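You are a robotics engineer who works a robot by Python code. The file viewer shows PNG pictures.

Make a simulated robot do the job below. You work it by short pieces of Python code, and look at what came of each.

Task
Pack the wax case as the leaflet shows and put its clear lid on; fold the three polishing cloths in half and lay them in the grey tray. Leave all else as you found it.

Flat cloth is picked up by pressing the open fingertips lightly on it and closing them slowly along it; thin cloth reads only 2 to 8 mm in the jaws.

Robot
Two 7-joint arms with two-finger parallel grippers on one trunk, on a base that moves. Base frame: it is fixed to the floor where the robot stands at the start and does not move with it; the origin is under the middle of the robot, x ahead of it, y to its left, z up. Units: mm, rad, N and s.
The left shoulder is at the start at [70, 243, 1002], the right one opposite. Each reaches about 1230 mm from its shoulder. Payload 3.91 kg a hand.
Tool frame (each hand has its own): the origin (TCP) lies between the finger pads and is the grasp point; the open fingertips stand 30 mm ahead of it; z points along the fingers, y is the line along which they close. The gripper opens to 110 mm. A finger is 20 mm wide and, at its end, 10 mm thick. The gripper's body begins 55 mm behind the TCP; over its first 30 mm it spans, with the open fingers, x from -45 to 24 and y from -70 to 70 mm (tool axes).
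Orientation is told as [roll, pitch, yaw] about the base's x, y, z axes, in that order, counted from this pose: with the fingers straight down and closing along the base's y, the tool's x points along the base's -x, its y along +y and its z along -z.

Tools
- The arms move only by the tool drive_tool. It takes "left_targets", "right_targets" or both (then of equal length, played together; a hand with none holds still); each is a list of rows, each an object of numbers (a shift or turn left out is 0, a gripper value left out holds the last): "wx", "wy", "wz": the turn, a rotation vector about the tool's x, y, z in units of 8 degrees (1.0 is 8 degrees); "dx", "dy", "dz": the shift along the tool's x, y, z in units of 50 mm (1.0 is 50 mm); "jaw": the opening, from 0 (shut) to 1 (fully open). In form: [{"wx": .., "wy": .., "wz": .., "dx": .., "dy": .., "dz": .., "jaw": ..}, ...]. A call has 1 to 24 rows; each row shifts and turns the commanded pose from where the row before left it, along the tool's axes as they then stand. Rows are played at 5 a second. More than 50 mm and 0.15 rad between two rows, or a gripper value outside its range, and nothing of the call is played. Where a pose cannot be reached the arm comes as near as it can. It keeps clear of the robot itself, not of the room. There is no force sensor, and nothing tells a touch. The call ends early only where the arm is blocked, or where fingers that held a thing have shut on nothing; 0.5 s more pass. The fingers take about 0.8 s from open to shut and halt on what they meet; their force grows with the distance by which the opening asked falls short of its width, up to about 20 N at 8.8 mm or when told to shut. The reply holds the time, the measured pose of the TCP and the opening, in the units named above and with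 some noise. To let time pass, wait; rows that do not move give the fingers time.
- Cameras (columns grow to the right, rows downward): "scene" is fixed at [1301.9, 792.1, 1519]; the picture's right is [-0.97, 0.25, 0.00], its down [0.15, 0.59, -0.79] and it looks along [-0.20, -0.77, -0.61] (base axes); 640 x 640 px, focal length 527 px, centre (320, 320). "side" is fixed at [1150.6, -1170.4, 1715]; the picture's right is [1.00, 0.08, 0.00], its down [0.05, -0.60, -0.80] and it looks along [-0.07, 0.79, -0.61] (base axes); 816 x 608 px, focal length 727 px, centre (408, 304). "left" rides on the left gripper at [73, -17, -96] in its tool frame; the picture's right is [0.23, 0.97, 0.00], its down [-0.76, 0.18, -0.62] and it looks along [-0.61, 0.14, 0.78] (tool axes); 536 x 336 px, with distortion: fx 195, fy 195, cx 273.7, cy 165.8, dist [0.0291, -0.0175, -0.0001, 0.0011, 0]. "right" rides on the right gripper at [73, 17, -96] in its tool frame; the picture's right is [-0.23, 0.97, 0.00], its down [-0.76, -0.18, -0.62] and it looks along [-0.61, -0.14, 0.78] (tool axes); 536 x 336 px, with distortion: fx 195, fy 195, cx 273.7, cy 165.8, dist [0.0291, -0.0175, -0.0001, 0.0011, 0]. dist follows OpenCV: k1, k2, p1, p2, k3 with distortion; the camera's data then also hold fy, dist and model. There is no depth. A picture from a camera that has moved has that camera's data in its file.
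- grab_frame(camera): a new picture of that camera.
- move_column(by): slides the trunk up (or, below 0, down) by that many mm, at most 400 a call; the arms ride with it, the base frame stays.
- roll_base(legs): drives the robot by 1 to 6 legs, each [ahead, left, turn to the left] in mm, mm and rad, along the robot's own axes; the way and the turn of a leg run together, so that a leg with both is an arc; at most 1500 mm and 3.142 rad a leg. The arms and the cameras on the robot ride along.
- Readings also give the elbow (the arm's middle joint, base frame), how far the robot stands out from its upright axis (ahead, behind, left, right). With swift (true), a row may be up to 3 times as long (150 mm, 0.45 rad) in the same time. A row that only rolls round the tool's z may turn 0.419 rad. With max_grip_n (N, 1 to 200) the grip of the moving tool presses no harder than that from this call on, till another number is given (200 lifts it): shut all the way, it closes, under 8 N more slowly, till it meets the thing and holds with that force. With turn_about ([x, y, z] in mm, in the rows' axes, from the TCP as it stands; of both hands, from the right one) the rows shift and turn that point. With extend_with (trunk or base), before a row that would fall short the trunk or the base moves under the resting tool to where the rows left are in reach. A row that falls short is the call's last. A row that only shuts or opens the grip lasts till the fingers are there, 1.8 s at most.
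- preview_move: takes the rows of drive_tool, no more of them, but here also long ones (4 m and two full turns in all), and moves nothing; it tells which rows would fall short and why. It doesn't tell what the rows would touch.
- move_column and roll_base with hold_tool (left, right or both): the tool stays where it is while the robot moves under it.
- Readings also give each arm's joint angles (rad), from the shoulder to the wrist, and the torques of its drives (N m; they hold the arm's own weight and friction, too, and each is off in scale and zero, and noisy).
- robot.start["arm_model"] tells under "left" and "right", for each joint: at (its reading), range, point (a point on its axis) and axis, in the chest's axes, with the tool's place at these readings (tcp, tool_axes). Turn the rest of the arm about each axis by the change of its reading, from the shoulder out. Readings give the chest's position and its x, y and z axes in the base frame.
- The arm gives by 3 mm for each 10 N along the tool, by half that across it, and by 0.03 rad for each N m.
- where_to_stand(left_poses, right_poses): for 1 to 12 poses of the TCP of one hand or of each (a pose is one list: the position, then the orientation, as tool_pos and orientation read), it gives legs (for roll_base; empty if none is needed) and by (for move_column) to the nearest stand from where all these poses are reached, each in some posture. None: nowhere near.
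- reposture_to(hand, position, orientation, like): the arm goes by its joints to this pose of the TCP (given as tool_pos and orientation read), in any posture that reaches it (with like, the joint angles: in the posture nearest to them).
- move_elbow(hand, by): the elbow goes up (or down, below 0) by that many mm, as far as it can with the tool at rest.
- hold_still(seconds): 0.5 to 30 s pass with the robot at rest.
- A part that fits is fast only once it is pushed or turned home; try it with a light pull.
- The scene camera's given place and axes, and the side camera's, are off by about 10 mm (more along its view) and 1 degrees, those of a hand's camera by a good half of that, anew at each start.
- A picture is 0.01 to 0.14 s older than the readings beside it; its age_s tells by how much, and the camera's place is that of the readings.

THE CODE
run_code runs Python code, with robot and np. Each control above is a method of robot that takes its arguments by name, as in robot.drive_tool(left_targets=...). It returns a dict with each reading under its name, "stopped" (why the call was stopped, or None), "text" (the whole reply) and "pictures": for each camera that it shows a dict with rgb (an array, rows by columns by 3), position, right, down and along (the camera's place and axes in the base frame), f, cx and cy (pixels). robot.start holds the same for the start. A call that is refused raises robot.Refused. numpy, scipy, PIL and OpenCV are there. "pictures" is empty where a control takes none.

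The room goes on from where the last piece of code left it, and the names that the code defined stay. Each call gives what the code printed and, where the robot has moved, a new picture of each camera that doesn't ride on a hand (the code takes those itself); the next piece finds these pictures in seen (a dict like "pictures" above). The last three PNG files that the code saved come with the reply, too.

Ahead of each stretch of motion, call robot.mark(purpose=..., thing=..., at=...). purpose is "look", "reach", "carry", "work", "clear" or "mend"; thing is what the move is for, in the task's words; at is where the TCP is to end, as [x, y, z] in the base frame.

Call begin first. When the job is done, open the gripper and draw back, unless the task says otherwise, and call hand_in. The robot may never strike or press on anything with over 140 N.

Request:
begin()

```text
The code runs in /workdir/runs/start0.
time_s: 0.0
left_tool_pos: [695.9, 67.6, 983.2]
left_orientation: [0.002, 0.0, 0.002]
left_width: 110.0
left_joint angles: [1.784, 0.635, -1.489, 1.904, -1.346, 1.707, -1.85]
left_joint torques: [36.9, 6.6, 18.65, -0.8, -0.32, 0.62, 0.08]
left_elbow: [516.0, 534.0, 1102.0]
right_tool_pos: [597.6, -394.8, 1023.7]
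right_orientation: [0.002, 0.0, 0.0]
right_width: 110.0
right_joint angles: [-0.248, 2.19, 0.396, 2.103, 2.135, -1.344, 0.672]
right_joint torques: [26.5, 27.14, 13.12, -6.32, 0.34, 0.24, 0.16]
right_elbow: [183.0, -674.0, 1310.0]
trunk travel left (down, up): [-447.0, 493.0]
robot x, y, heading: [-1.3, 0.4, 0.001]
stands out: [750.0, 270.0, 610.0, 780.0]
chest position: [8.2, -1.8, 1001.5]
chest axes: [[1.0, 0.0002, -0.0082], [-0.0002, 1.0, 0.0018], [0.0082, -0.0018, 1.0]]
at 0 s; pictures: scene, side
```

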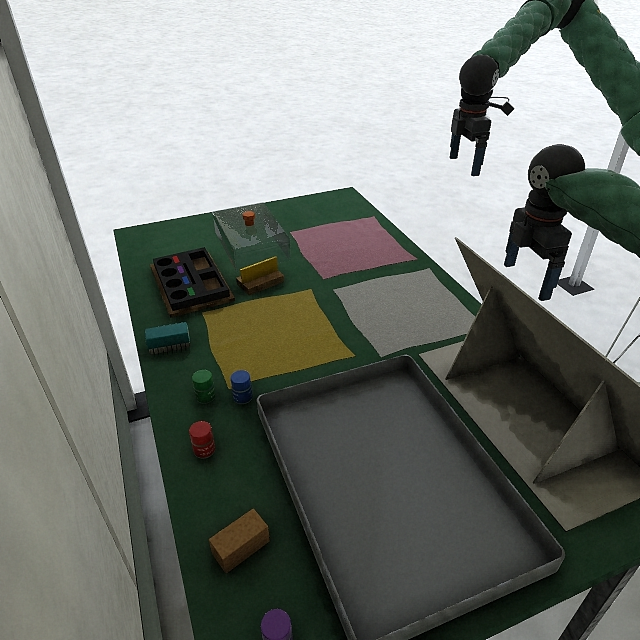

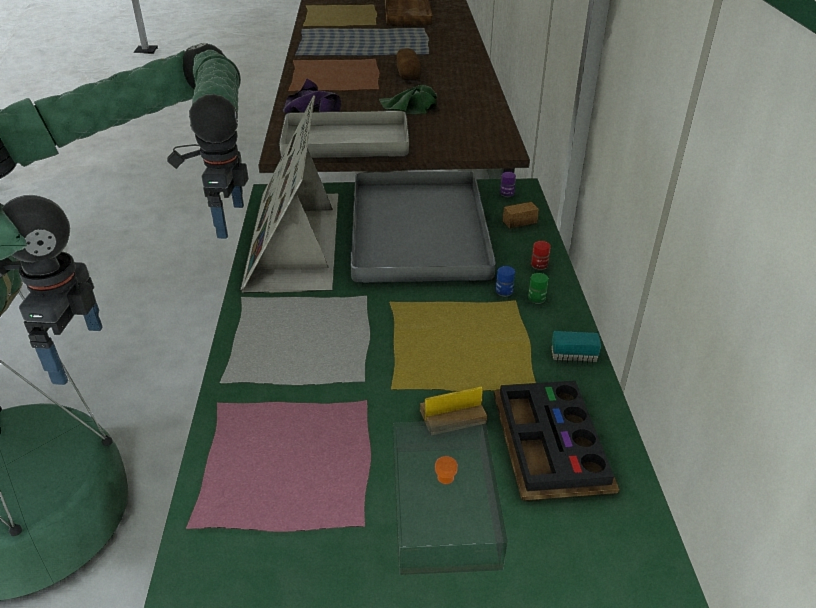

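```python
import numpy as np, cv2, json
from PIL import Image
print(robot.start.keys())
print(json.dumps(robot.start['arm_model'],default=lambda o:np.array(o).tolist())[:3000])
for k,v in robot.start['pictures'].items():
    print(k,{a:(b if a!='rgb' else b.shape) for a,b in v.items()})
L=robot.grab_frame(camera='left'); R=robot.grab_frame(camera='right')
print(L['text'])
for n,r in (('left',L),('right',R)):
    p=r['pictures'][n]
    print({a:(b if a!='rgb' else b.shape) for a,b in p.items()})
    Image.fromarray(p['rgb']).resize((1072,672),Image.LANCZOS).save(n+'.png')
```

```text
dict_keys(['stopped', 'text', 'time_s', 'left_tool_pos', 'left_orientation', 'left_width', 'left_joint angles', 'left_joint torques', 'left_elbow', 'right_tool_pos', 'right_orientation', 'right_width', 'right_joint angles', 'right_joint torques', 'right_elbow', 'trunk travel left (down, up)', 'robot x, y, heading', 'stands out', 'chest position', 'chest axes', 'pictures', 'arm_model'])
{"left": {"at": [1.7839, 0.63547, -1.48859, 1.90468, -1.3453, 1.70693, -1.84918], "range": [[-1.15192, 2.96706], [-0.40143, 2.56563], [-2.56563, 2.56563], [0.03491, 2.51327], [-2.86234, 2.86234], [-2.00713, 2.00713], [-3.00197, 3.00197]], "point": [[61.8, 157.6, 1.0], [61.8, 244.3, 0.8], [189.2, 340.6, 29.3], [507.2, 535.7, 103.6], [584.8, 394.6, 135.0], [676.8, 71.5, 183.3], [677.6, 71.3, 128.3]], "axis": [[0.0, -1.0, 0.0018], [-0.2195, 0.0017, 0.9756], [-0.7852, -0.5938, -0.1756], [0.2663, -0.0678, -0.9615], [-0.2709, 0.9521, -0.1421], [0.9612, 0.2756, 0.0143], [-0.0155, 0.0024, 0.9999]], "slides": [false, false, false, false, false, false, false], "tcp": [679.7, 71.0, -6.7], "tool_axes": [[-0.9999, -0.0008, -0.0155], [-0.0008, 1.0, -0.0024], [0.0155, -0.0024, -0.9999]]}, "right": {"at": [-0.24819, 2.19074,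 0.39671, 2.10382, 2.13401, -1.34373, 0.6723], "range": [[-1.15192, 2.96706], [-0.40143, 2.56563], [-2.56563, 2.56563], [0.03491, 2.51327], [-2.86234, 2.86234], [-2.00713, 2.00713], [-3.00197, 3.00197]], "point": [[61.8, -154.1, 1.5], [61.8, -240.7, 1.7], [84.2, -372.6, 93.5], [172.5, -672.0, 310.8], [317.6, -596.9, 296.4], [577.6, -391.0, 223.9], [578.5, -391.1, 168.9]], "axis": [[0.0, -1.0, 0.0018], [-0.9713, 0.0004, 0.2378], [0.1381, -0.8129, 0.5657], [-0.1968, 0.5373, 0.8201], [0.7659, 0.6065, -0.2136], [0.6227, -0.7824, 0.0111], [0.0161, -0.0013, -0.9999]], "slides": [false, false, false, false, false, false, false], "tcp": [580.6, -391.3, 33.9], "tool_axes": [[-0.9999, 0.0001, -0.0161], [0.0001, 1.0, -0.0013], [0.0161, -0.0013, -0.9999]]}}
scene {'position': array([1301.9,  792.1, 1519. ]), 'right': array([-0.9686,  0.2486,  0.    ]), 'down': array([ 0.1513,  0.5895, -0.7935]), 'along': array([-0.1972, -0.7686, -0.6086]), 'f': 527.4, 'cx': 320.0, 'cy': 320.0, 'age_s': 0.099, 'rgb': (640, 640, 3)}
right {'position': array([ 524.9, -377.9, 1119.7]), 'right': array([0.2278, 0.9737, 0.0035]), 'down': array([ 0.7612, -0.1804,  0.623 ]), 'along': array([ 0.6072, -0.1392, -0.7822]), 'f': 195.0, 'cx': 273.7, 'cy': 165.8, 'fy': 195.0, 'dist': array([ 0.0291, -0.0175, -0.0001,  0.0011,  0.    ]), 'model': 'radial', 'age_s': 0.024, 'rgb': (336, 536, 3)}
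left {'position': array([ 622.7,   50.5, 1079.8]), 'right': array([-0.2276,  0.9737,  0.0022]), 'down': array([0.7614, 0.1766, 0.6237]), 'along': array([ 0.6069,  0.1437, -0.7817]), 'f': 195.0, 'cx': 273.7, 'cy': 165.8, 'fy': 195.0, 'dist': array([ 0.0291, -0.0175, -0.0001,  0.0011,  0.    ]), 'model': 'radial', 'age_s': 0.031, 'rgb': (336, 536, 3)}
side {'position': array([ 1150.6, -1170.4,  1715. ]), 'right': array([0.9966, 0.0821, 0.    ]), 'down': array([ 0.0498, -0.6046, -0.795 ]), 'along': array([-0.0652,  0.7923, -0.6066]), 'f': 727.0, 'cx': 408.0, 'cy': 304.0, 'age_s': 0.045, 'rgb': (608, 816, 3)}
taken
{'position': array([ 622.7,   50.5, 1079.8]), 'right': array([-0.2276,  0.9737,  0.0022]), 'down': array([0.7614, 0.1766, 0.6237]), 'along': array([ 0.6069,  0.1437, -0.7817]), 'f': 195.0, 'cx': 273.7, 'cy': 165.8, 'fy': 195.0, 'dist': array([ 0.0291, -0.0175, -0.0001,  0.0011,  0.    ]), 'model': 'radial', 'age_s': 0.031, 'rgb': (336, 536, 3)}
{'position': array([ 524.9, -377.9, 1119.7]), 'right': array([0.2278, 0.9737, 0.0035]), 'down': array([ 0.7612, -0.1804,  0.623 ]), 'along': array([ 0.6072, -0.1392, -0.7822]), 'f': 195.0, 'cx': 273.7, 'cy': 165.8, 'fy': 195.0, 'dist': array([ 0.0291, -0.0175, -0.0001,  0.0011,  0.    ]), 'model': 'radial', 'age_s': 0.024, 'rgb': (336, 536, 3)}
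at 0 s; pictures: left.png, right.png
```

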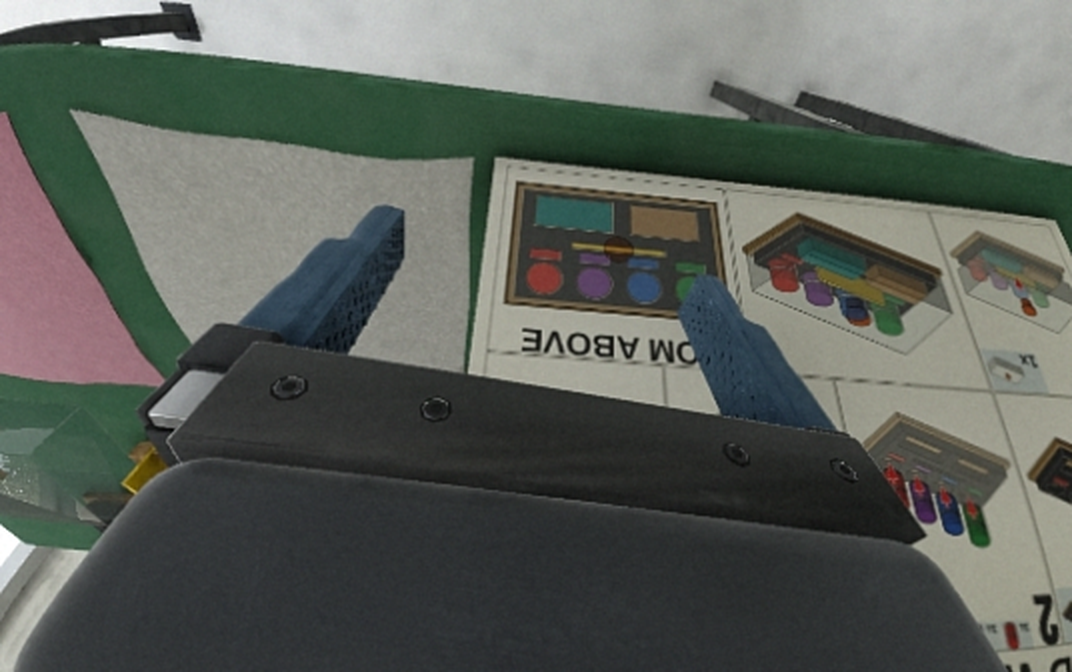

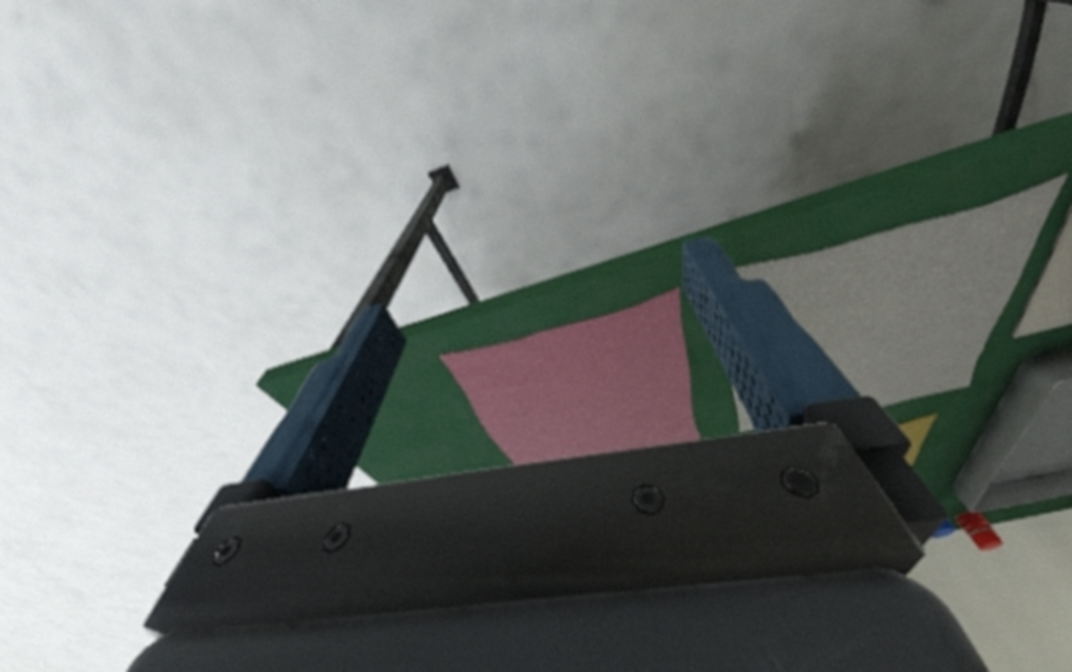

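```python
def crop(p,box,s,name,rot=False,grid=False):
    im=p['rgb'] if isinstance(p,dict) else p
    x0,y0,x1,y1=box
    c=cv2.resize(im[y0:y1,x0:x1],None,fx=s,fy=s,interpolation=cv2.INTER_CUBIC)
    if grid:
        c=c.copy()
        g=grid if grid is not True else 20
        for x in range((x0//g+1)*g,x1,g):
            X=int((x-x0+0.5)*s); cv2.line(c,(X,0),(X,8),(255,255,0),1); cv2.putText(c,str(x),(X-12,20),0,0.4,(255,255,0),1)
        for y in range((y0//g+1)*g,y1,g):
            Y=int((y-y0+0.5)*s); cv2.line(c,(0,Y),(8,Y),(255,255,0),1); cv2.putText(c,str(y),(10,Y+4),0,0.4,(255,255,0),1)
    if rot: c=c[::-1,::-1]
    Image.fromarray(np.ascontiguousarray(c)).save(name)
def avg(cam,n=6):
    ps=[robot.grab_frame(camera=cam)['pictures'][cam] for i in range(n)]
    p=dict(ps[-1]); p['rgb']=np.clip(np.mean([q['rgb'].astype(float) for q in ps],0),0,255).astype(np.uint8)
    return p
SC0=avg('scene',8); SD0=avg('side',8); L0=avg('left',8); R0=avg('right',8)
crop(L0,(230,60,536,336),4,'a.png',rot=True)
crop(SD0,(380,310,640,590),4,'b.png',grid=True)
crop(SC0,(130,190,330,380),5,'c.png',grid=True)
```

```text
at 0 s; pictures: a.png, b.png, c.png
```

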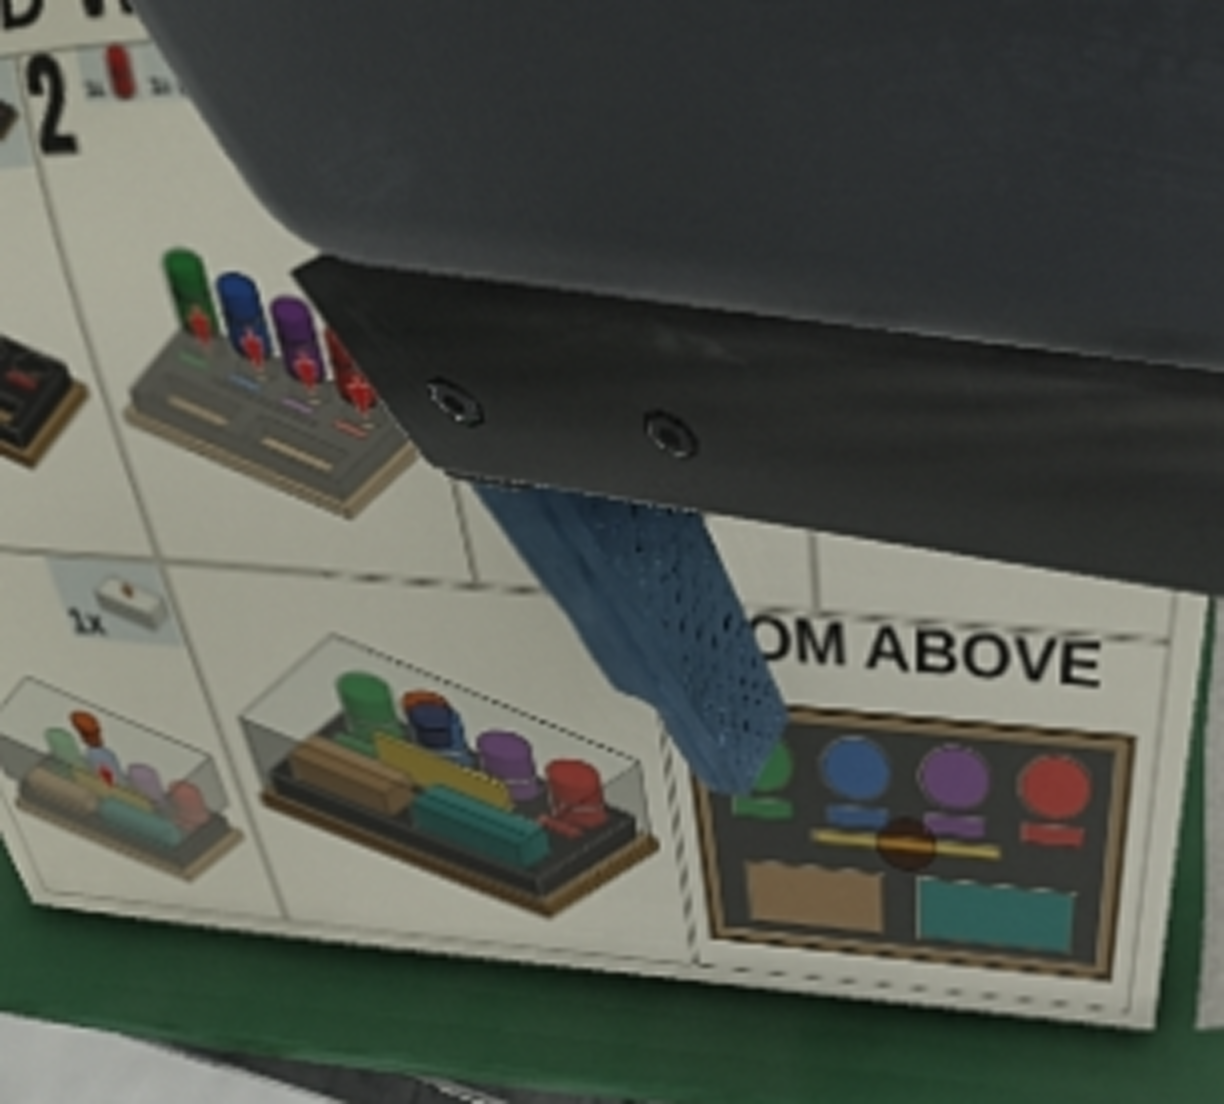

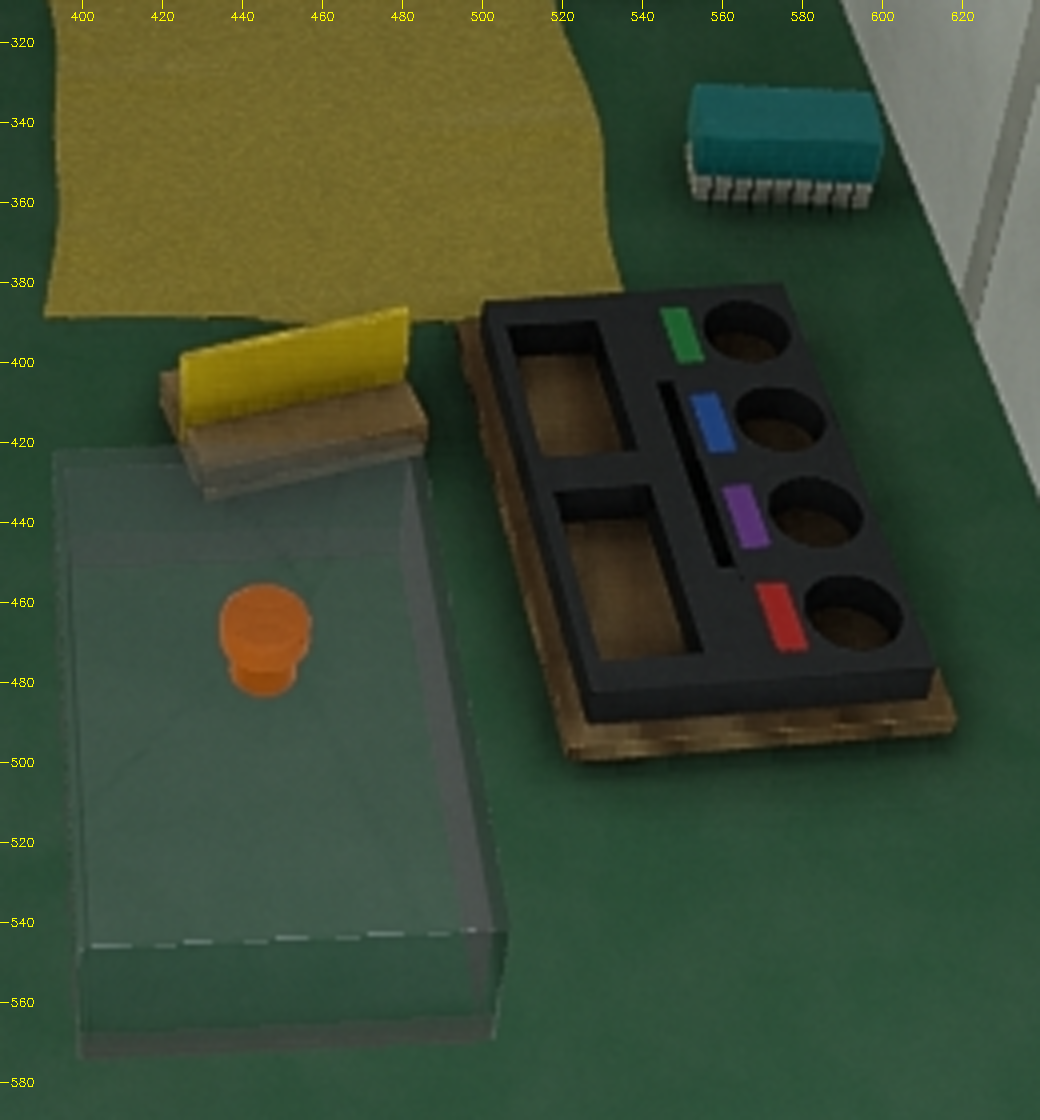

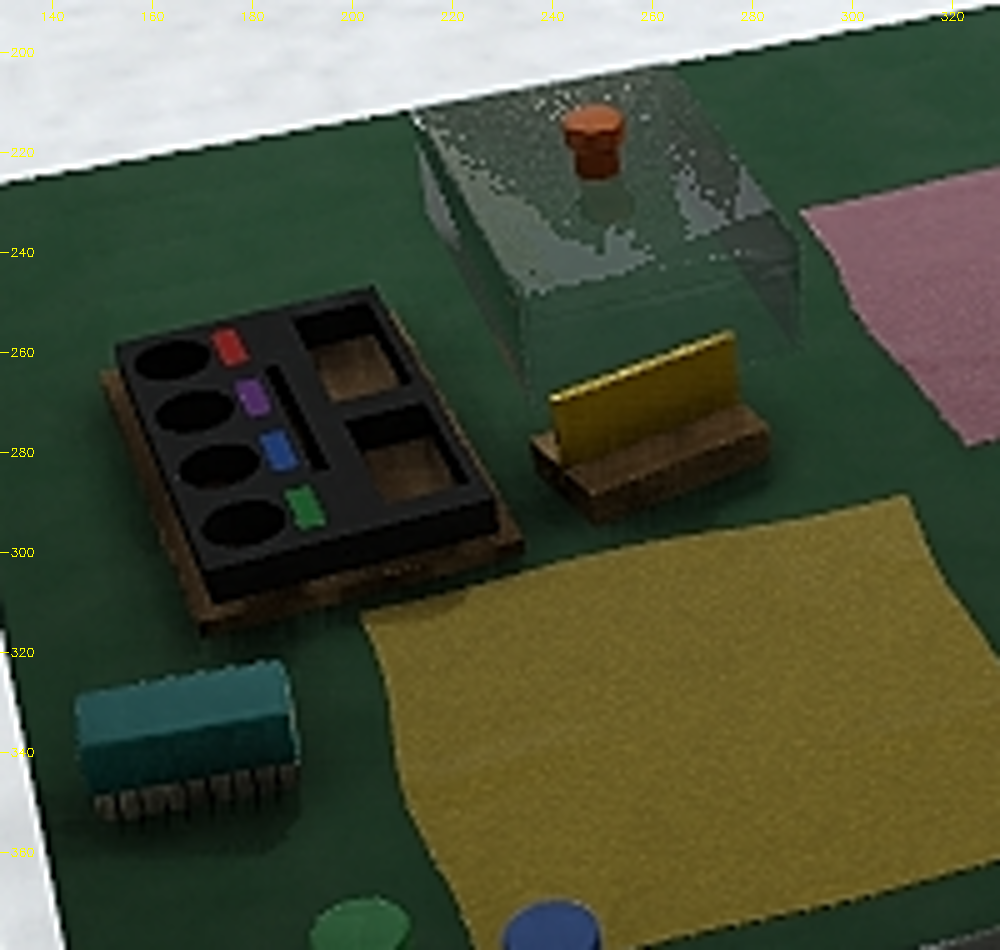

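```python
from scipy.spatial.transform import Rotation as Rot
from scipy.optimize import least_squares
def camR(p): return np.array([p['right'],p['down'],p['along']],float)
def ray(p,u,v):
    if 'dist' in p:
        K=np.array([[p['f'],0,p['cx']],[0,p['fy'],p['cy']],[0,0,1]])
        x,y=cv2.undistortPointsIter(np.array([[[u,v]]],float),K,np.array(p['dist'],float),None,None,(3,50,1e-9)).ravel()
    else:
        x,y=(u-p['cx'])/p['f'],(v-p['cy'])/p['f']
    d=camR(p).T@np.array([x,y,1.]); return d/np.linalg.norm(d)
def onz(p,u,v,z):
    d=ray(p,u,v); o=np.array(p['position'],float); return o+d*(z-o[2])/d[2]
def proj(p,X):
    X=np.atleast_2d(np.array(X,float)); c=(X-p['position'])@camR(p).T
    x=c[:,0]/c[:,2]; y=c[:,1]/c[:,2]
    if 'dist' in p:
        k1,k2,p1,p2,k3=p['dist']; r2=x*x+y*y; k=1+k1*r2+k2*r2**2+k3*r2**3
        x,y=x*k+2*p1*x*y+p2*(r2+2*x*x), y*k+p1*(r2+2*y*y)+2*p2*x*y
    return np.stack([x*p['f']+p['cx'],y*p.get('fy',p['f'])+p['cy']],1)
def tri(*obs):
    A=np.zeros((3,3)); b=np.zeros(3)
    for p,u,v in obs:
        d=ray(p,u,v); M=np.eye(3)-np.outer(d,d); A+=M; b+=M@p['position']
    X=np.linalg.solve(A,b)
    res=[np.linalg.norm(np.cross(X-p['position'],ray(p,u,v))) for p,u,v in obs]
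    return X,np.round(res,1)
np.set_printoptions(precision=1,suppress=True,linewidth=160)
crop(SD0,(140,160,420,608),2.5,'a.png',grid=True)
crop(SD0,(330,160,620,400),4,'b.png',grid=True)
crop(SC0,(130,340,400,640),4,'c.png',grid=True)
pairs={'pinkFR':((291,232),(366,526)),'pinkFL':((323,279),(367,401)),'pinkNR':((374,216),(187,528)),'pinkNL':((417,259),(218,403)),
'yelNR':((310.5,288.5),(391,388.5)),'yelNL':((355,356),(390,302)),'whiteFR':((333,289),(366,382)),'whiteNR':((429,268),(220,382)),'whiteFL':((381,355),(367,296)),
'knob':((248,213.5),(445.5,465)),'redlab':((175.5,259),(575,463.5)),'greenlab':((190.5,291),(549.5,393))}
for k,(a,b) in pairs.items():
    print(k,*tri((SC0,*a),(SD0,*b)))
```

```text
pinkFR [1042.  -527.   806.6] [6.5 6.5]
pinkFL [1012.9 -271.   805.5] [8.7 8.7]
pinkNR [ 783.6 -556.9  811.9] [6.7 6.7]
pinkNL [ 753.2 -300.6  807.9] [6.6 6.6]
yelNR [1052.3 -236.7  806. ] [9.3 9.3]
yelNL [1022.4   21.4  802.8] [7.6 7.6]
whiteFR [1002.8 -222.4  805.1] [6.6 6.6]
whiteNR [ 741.9 -249.8  809.1] [6.5 6.5]
whiteFL [971.8  34.4 805.5] [6.7 6.7]
knob [1158.8 -481.5  899.7] [11.1 11.1]
redlab [1358.5 -403.7  833.8] [10.6 10.6]
greenlab [1330.3 -250.4  833.9] [10.8 10.8]
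at 0 s; pictures: a.png, b.png, c.png
```

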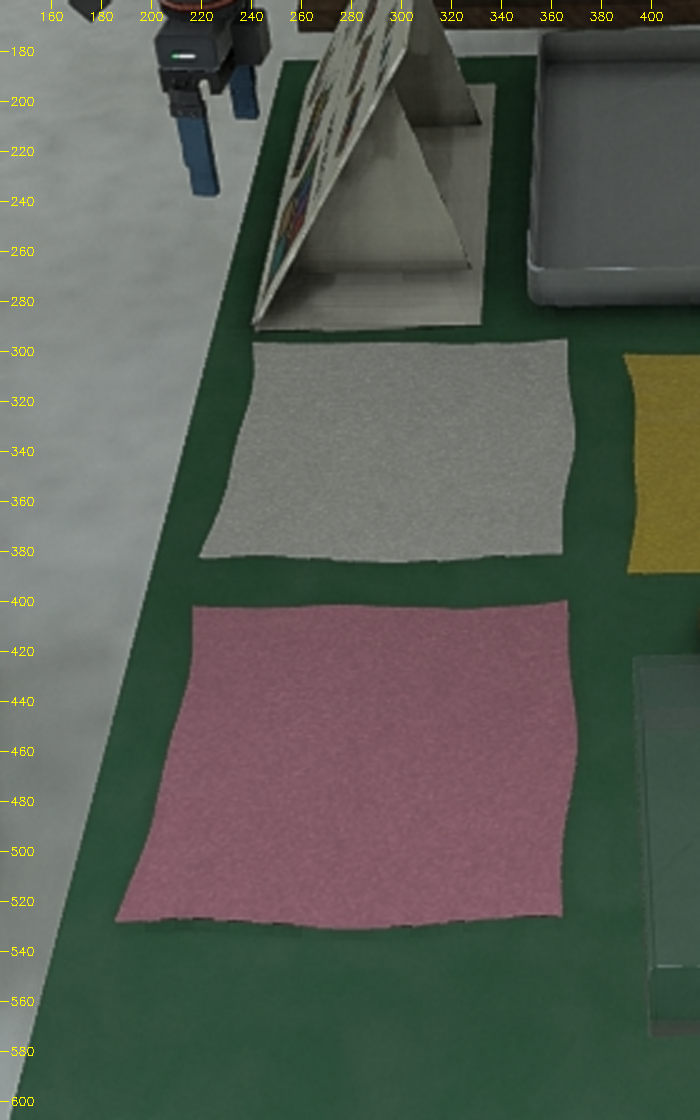

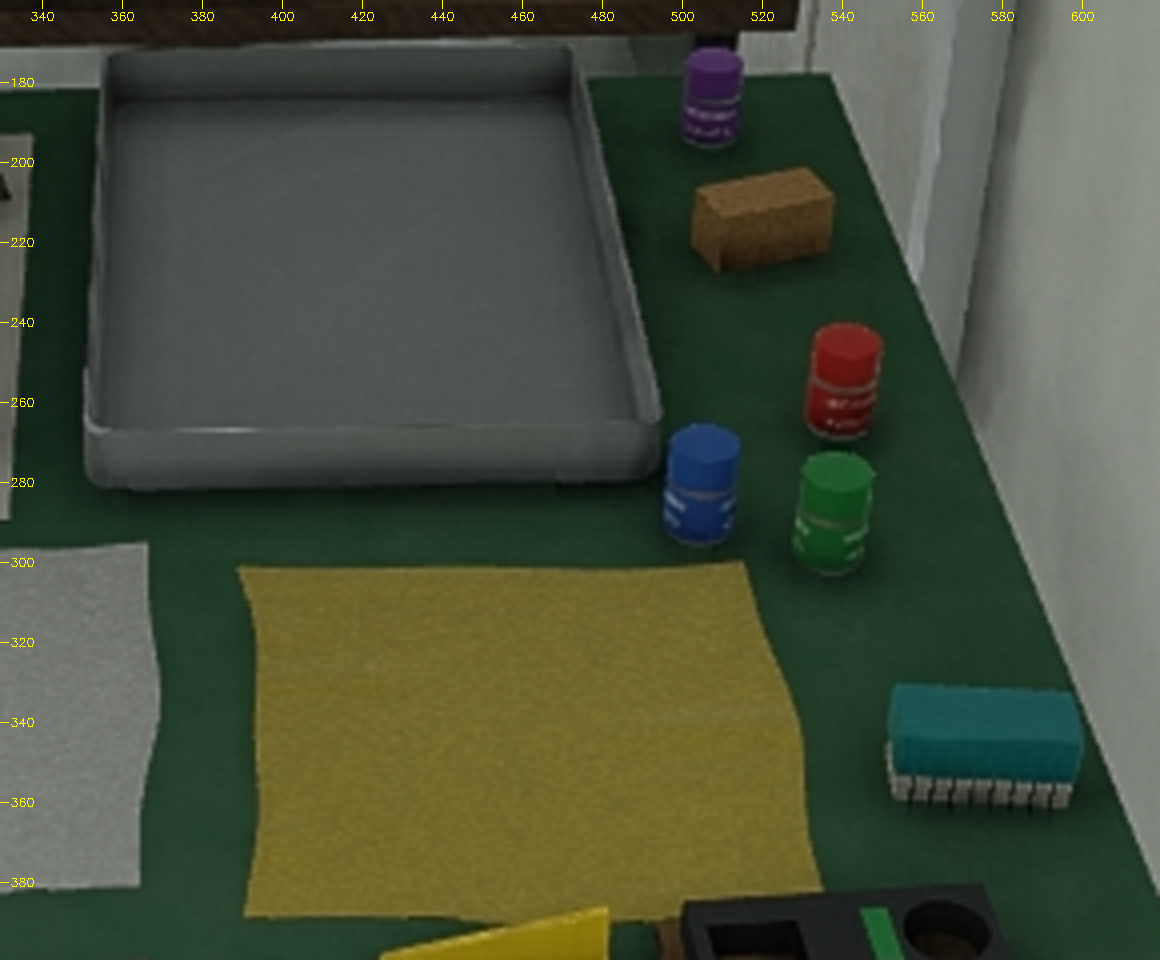

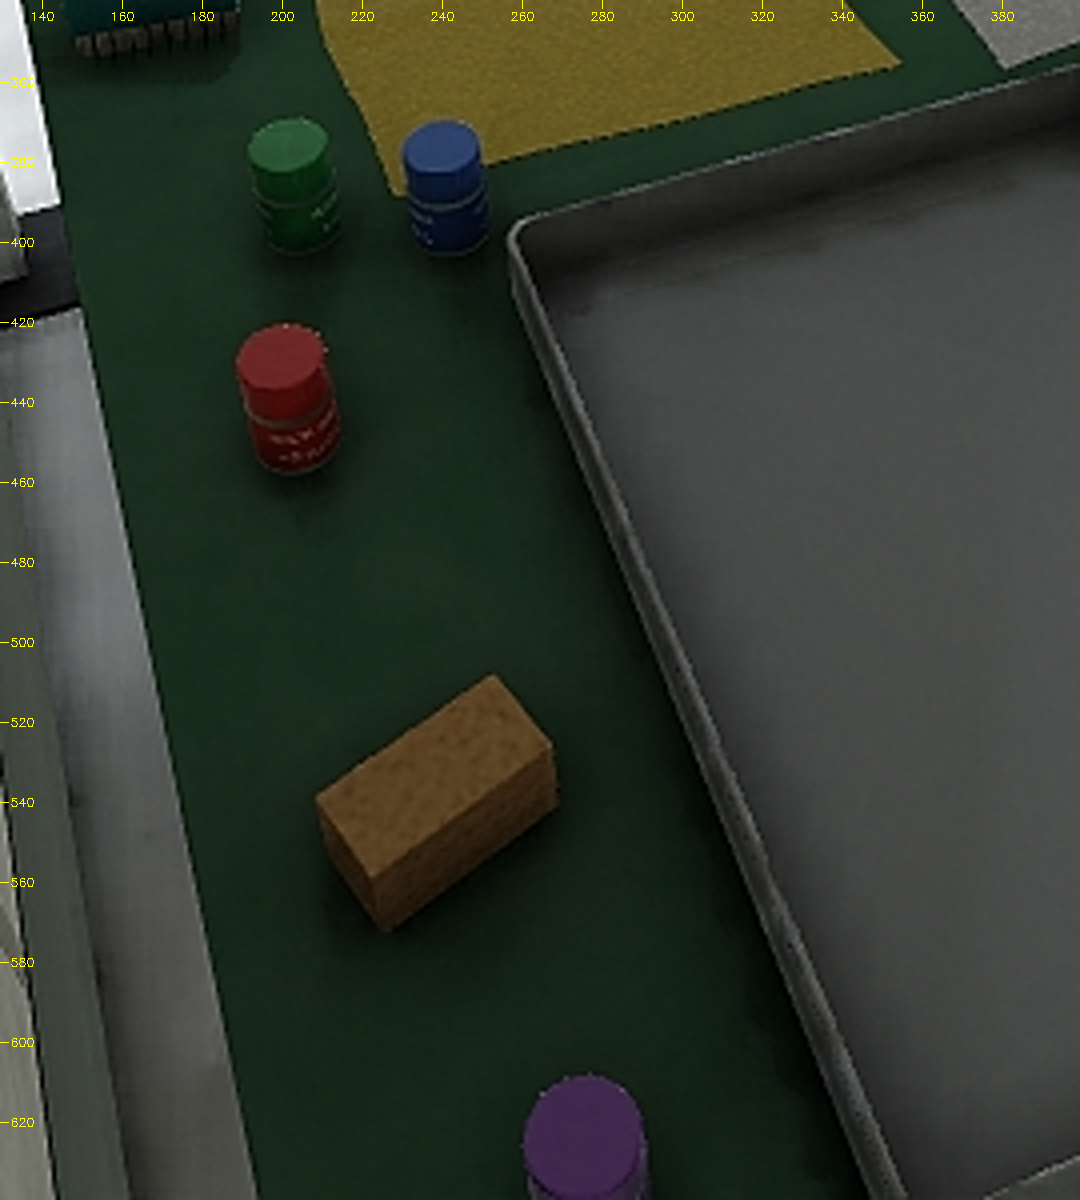

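```python
def tile(items,name,cols=3):
    # items: (pic, cu, cv, half, scale)
    ims=[]
    for p,cu,cv_,h,s in items:
        im=p['rgb']; x0=int(round(cu))-h; y0=int(round(cv_))-h
        pad=cv2.copyMakeBorder(im,h+2,h+2,h+2,h+2,cv2.BORDER_CONSTANT)
        c=pad[y0+h+2:y0+3*h+2,x0+h+2:x0+3*h+2].astype(float)
        c=np.clip(255*(c/255)**0.7,0,255).astype(np.uint8)
        c=cv2.resize(c,None,fx=s,fy=s,interpolation=cv2.INTER_CUBIC)
        g=5 if h<=15 else 10
        for x in range((x0//g+1)*g,x0+2*h,g):
            X=int((x-x0+0.5)*s); cv2.line(c,(X,0),(X,6),(255,0,0),1); cv2.putText(c,str(x),(X-12,18),0,0.4,(255,0,0),1)
            for y in range((y0//g+1)*g,y0+2*h,g):
                cv2.circle(c,(X,int((y-y0+0.5)*s)),1,(255,0,0),-1)
        for y in range((y0//g+1)*g,y0+2*h,g):
            Y=int((y-y0+0.5)*s); cv2.line(c,(0,Y),(6,Y),(255,0,0),1); cv2.putText(c,str(y),(8,Y+4),0,0.4,(255,0,0),1)
        ims.append(c)
    H=max(i.shape[0] for i in ims)+4
    rows=(len(ims)+cols-1)//cols
    out=np.full((rows*H,cols*H,3),255,np.uint8)
    for k,c in enumerate(ims):
        r,q=divmod(k,cols); out[r*H:r*H+c.shape[0],q*H:q*H+c.shape[1]]=c
    Image.fromarray(out).save(name)
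def Rtool(o):
    return Rot.from_euler('xyz',o).as_matrix()@np.diag([-1.,1,-1])
st=robot.start
for h in ('left','right'):
    Rm=Rtool(st[h+'_orientation']); P=np.array(st[h+'_tool_pos'])
    for s in (-1,1):
        X=P+Rm@np.array([0,s*60,30]); print(h,s,X,proj(SC0,X),proj(SD0,X))
tile([(SC0,453,152,15,12),(SC0,476,170,15,12),(SC0,510,260,15,12),(SC0,546,293,15,12),(SD0,222,232,15,12),(SD0,238,202,15,12),(SD0,58,378,15,12),(SD0,93,324,15,12),(SC0,457,240,15,12)],'a.png')
crop(SD0,(230,80,360,300),5,'b.png',grid=True)
crop(SC0,(400,220,640,600),3,'c.png',grid=True)
```

```text
left -1 [696.    7.7 953.1] [[513.7 268.1]] [[226.2 238.1]]
left 1 [695.8 127.7 953.3] [[548.3 301.3]] [[242.2 207.4]]
right -1 [ 597.6 -454.7  993.6] [[458.5 161.9]] [[ 64.  383.1]]
right 1 [ 597.6 -334.7  993.8] [[480.1 179. ]] [[ 99.1 330. ]]
at 0 s; pictures: a.png, b.png, c.png
```

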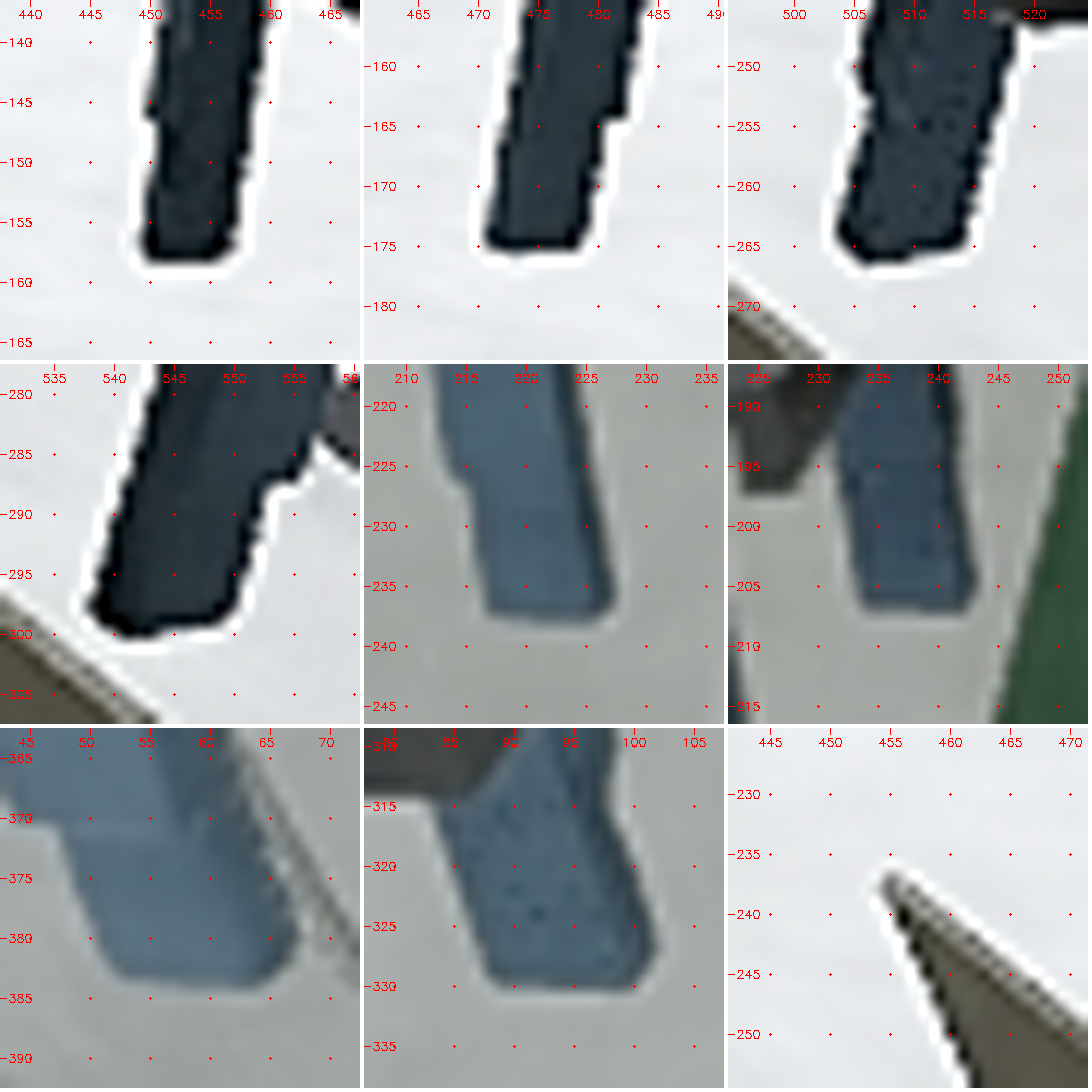

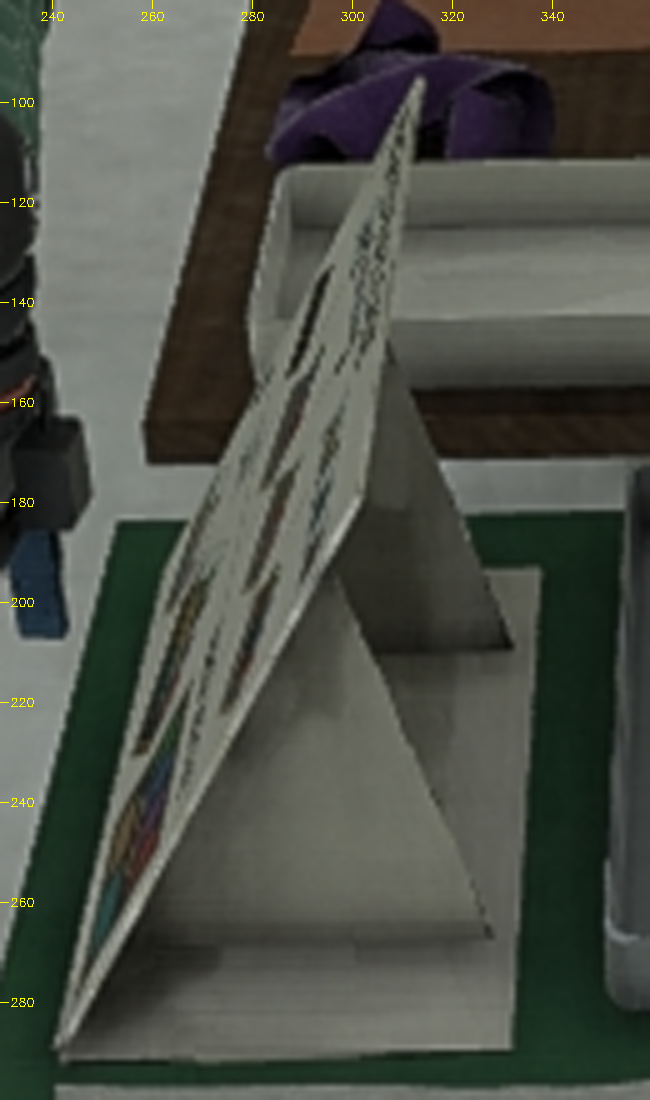

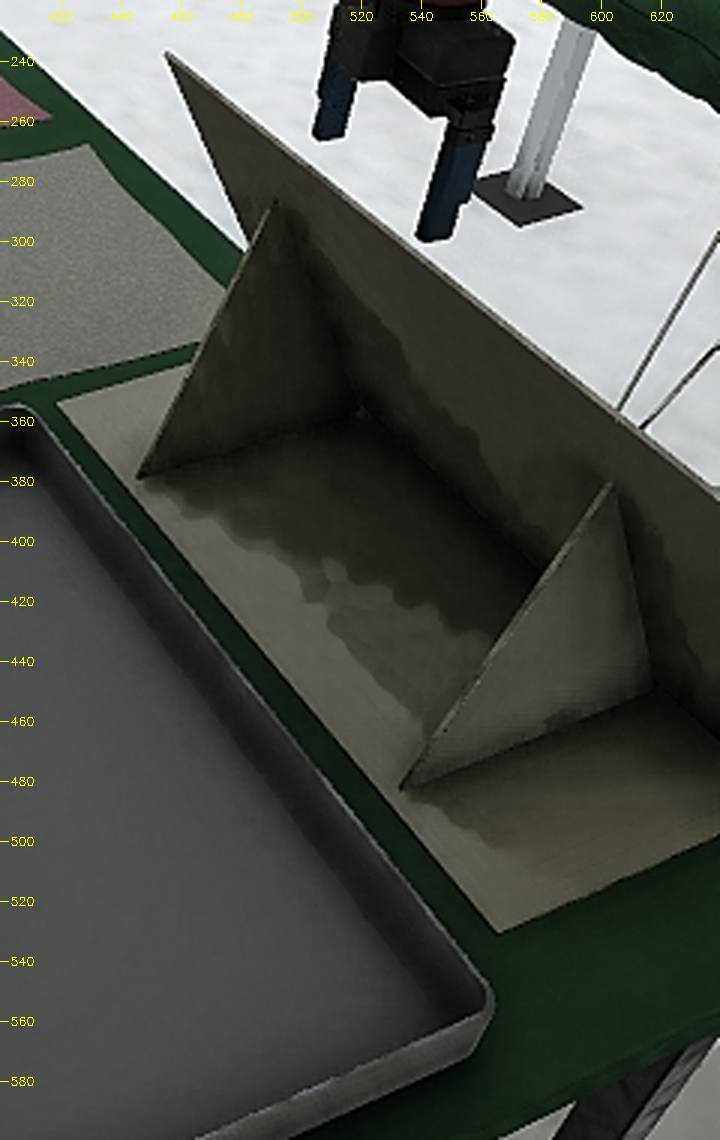

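```python
tile([(SC0,u,v,10,12) for u,v in [(291,232),(323,279),(374,216),(417,259),(310,288),(355,356),(333,289),(429,268),(381,355),(202,312),(227,388),(419,353),(566,530),(114,229),(352,187),(445,378)]],'a.png',4)
tile([(SD0,u,v,10,12) for u,v in [(366,526),(367,401),(187,528),(218,403),(391,388),(390,302),(366,382),(220,382),(367,296),(241,297),(515,301),(332,290),(338,193),(253,184),(537,178),(328,267)]],'b.png',4)
tile([(L0,u,v,10,12) for u,v in [(36,55),(236,78),(247,78),(529,109),(4,56),(80,193)]]+[(R0,u,v,10,12) for u,v in [(220,177),(340,144),(533,87),(485,193),(468,207),(129,192),(507,168)]],'c.png',4)
```

```text
at 0 s; pictures: a.png, b.png, c.png
```

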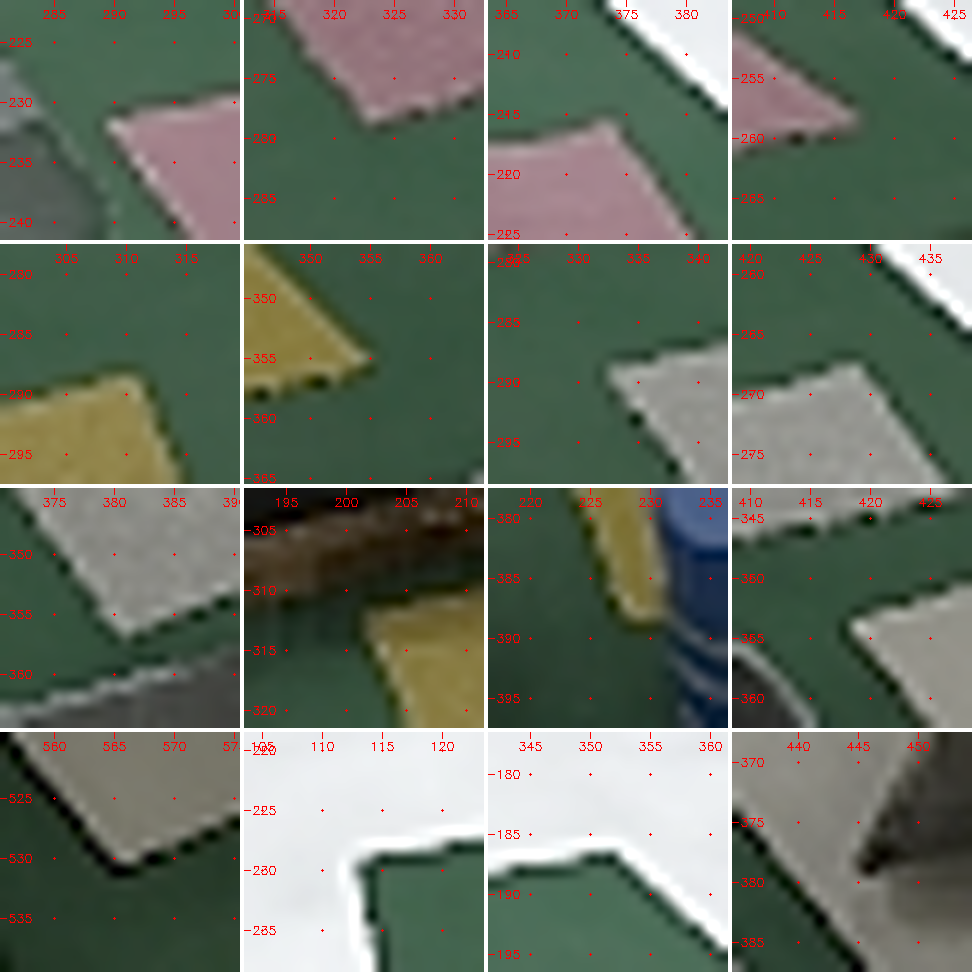

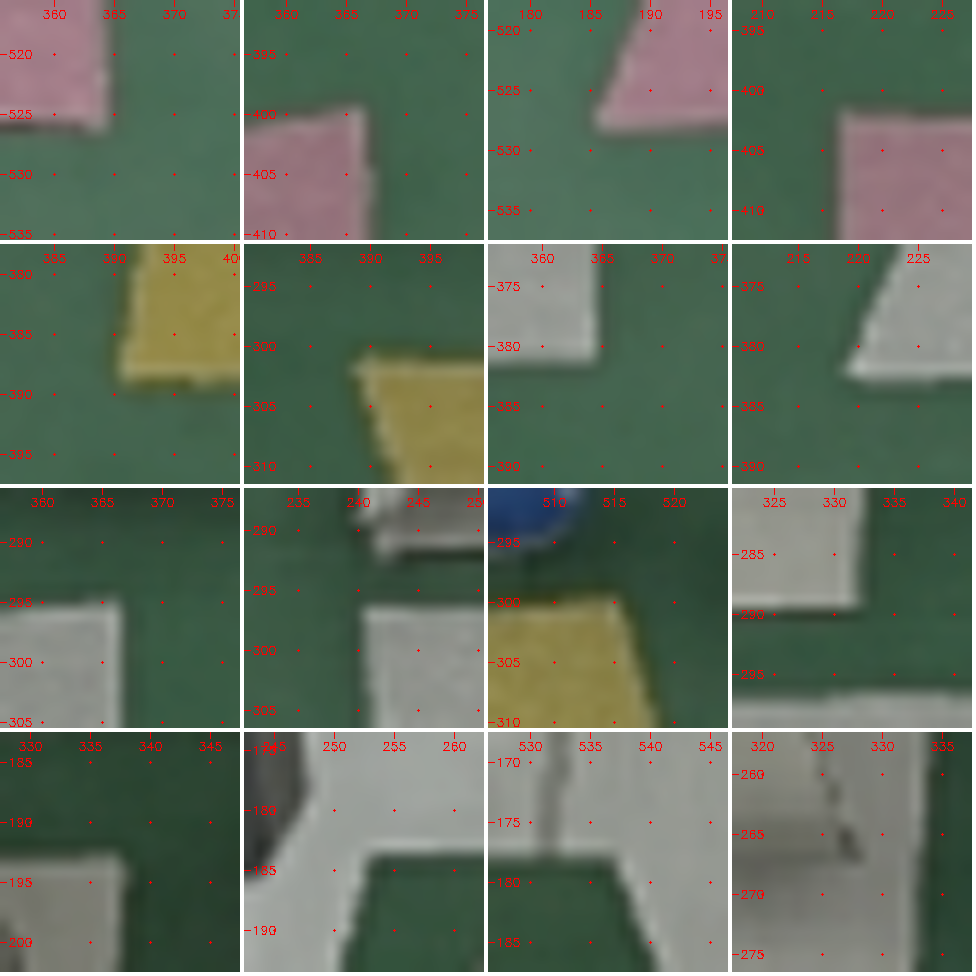

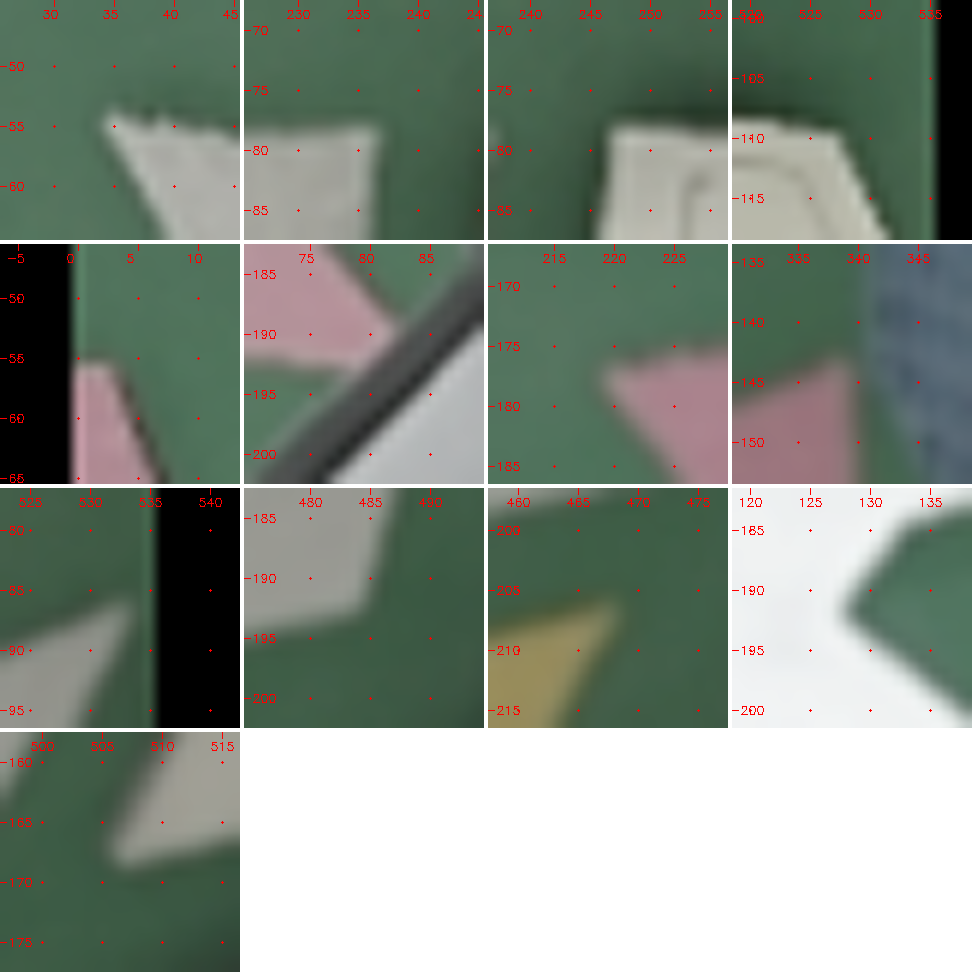

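```python
for h,p in (('left',L0),('right',R0)):
    Rm=Rtool(st[h+'_orientation']); P=np.array(st[h+'_tool_pos'])
    print(h,'cam in tool',Rm.T@(p['position']-P)); print(np.round(camR(p)@Rm*1000)) 
    for s in (-1,1):
        for x,y in ((10,55),(-10,55),(10,65)):
            X=P+Rm@np.array([x,s*y,30]); print(h,(x,s*y),proj(p,X))
tile([(L0,188,118,25,10),(L0,360,150,25,10),(R0,188,168,25,10),(R0,358,135,25,10)],'a.png',2)
```

```text
left cam in tool [ 73.2 -16.8 -96.6]
[[ 226.  974.   -0.]
 [-762.  176. -623.]
 [-607.  141.  782.]]
left (10, -55) [[197.2 110.1]]
left (-10, -55) [[197.6 135.6]]
left (10, -65) [[181.7 106.8]]
left (10, 55) [[347.6 141.7]]
left (-10, 55) [[336.3 162.3]]
left (10, 65) [[359.8 144.3]]
right cam in tool [ 72.7  17.1 -96. ]
[[-228.  974.   -2.]
 [-761. -179. -623.]
 [-607. -141.  782.]]
right (10, -55) [[198.9 142. ]]
right (-10, -55) [[210.3 162.5]]
right (10, -65) [[186.7 144.5]]
right (10, 55) [[350.  109.6]]
right (-10, 55) [[349.7 135.2]]
right (10, 65) [[365.8 106.1]]
at 0 s; pictures: a.png
```

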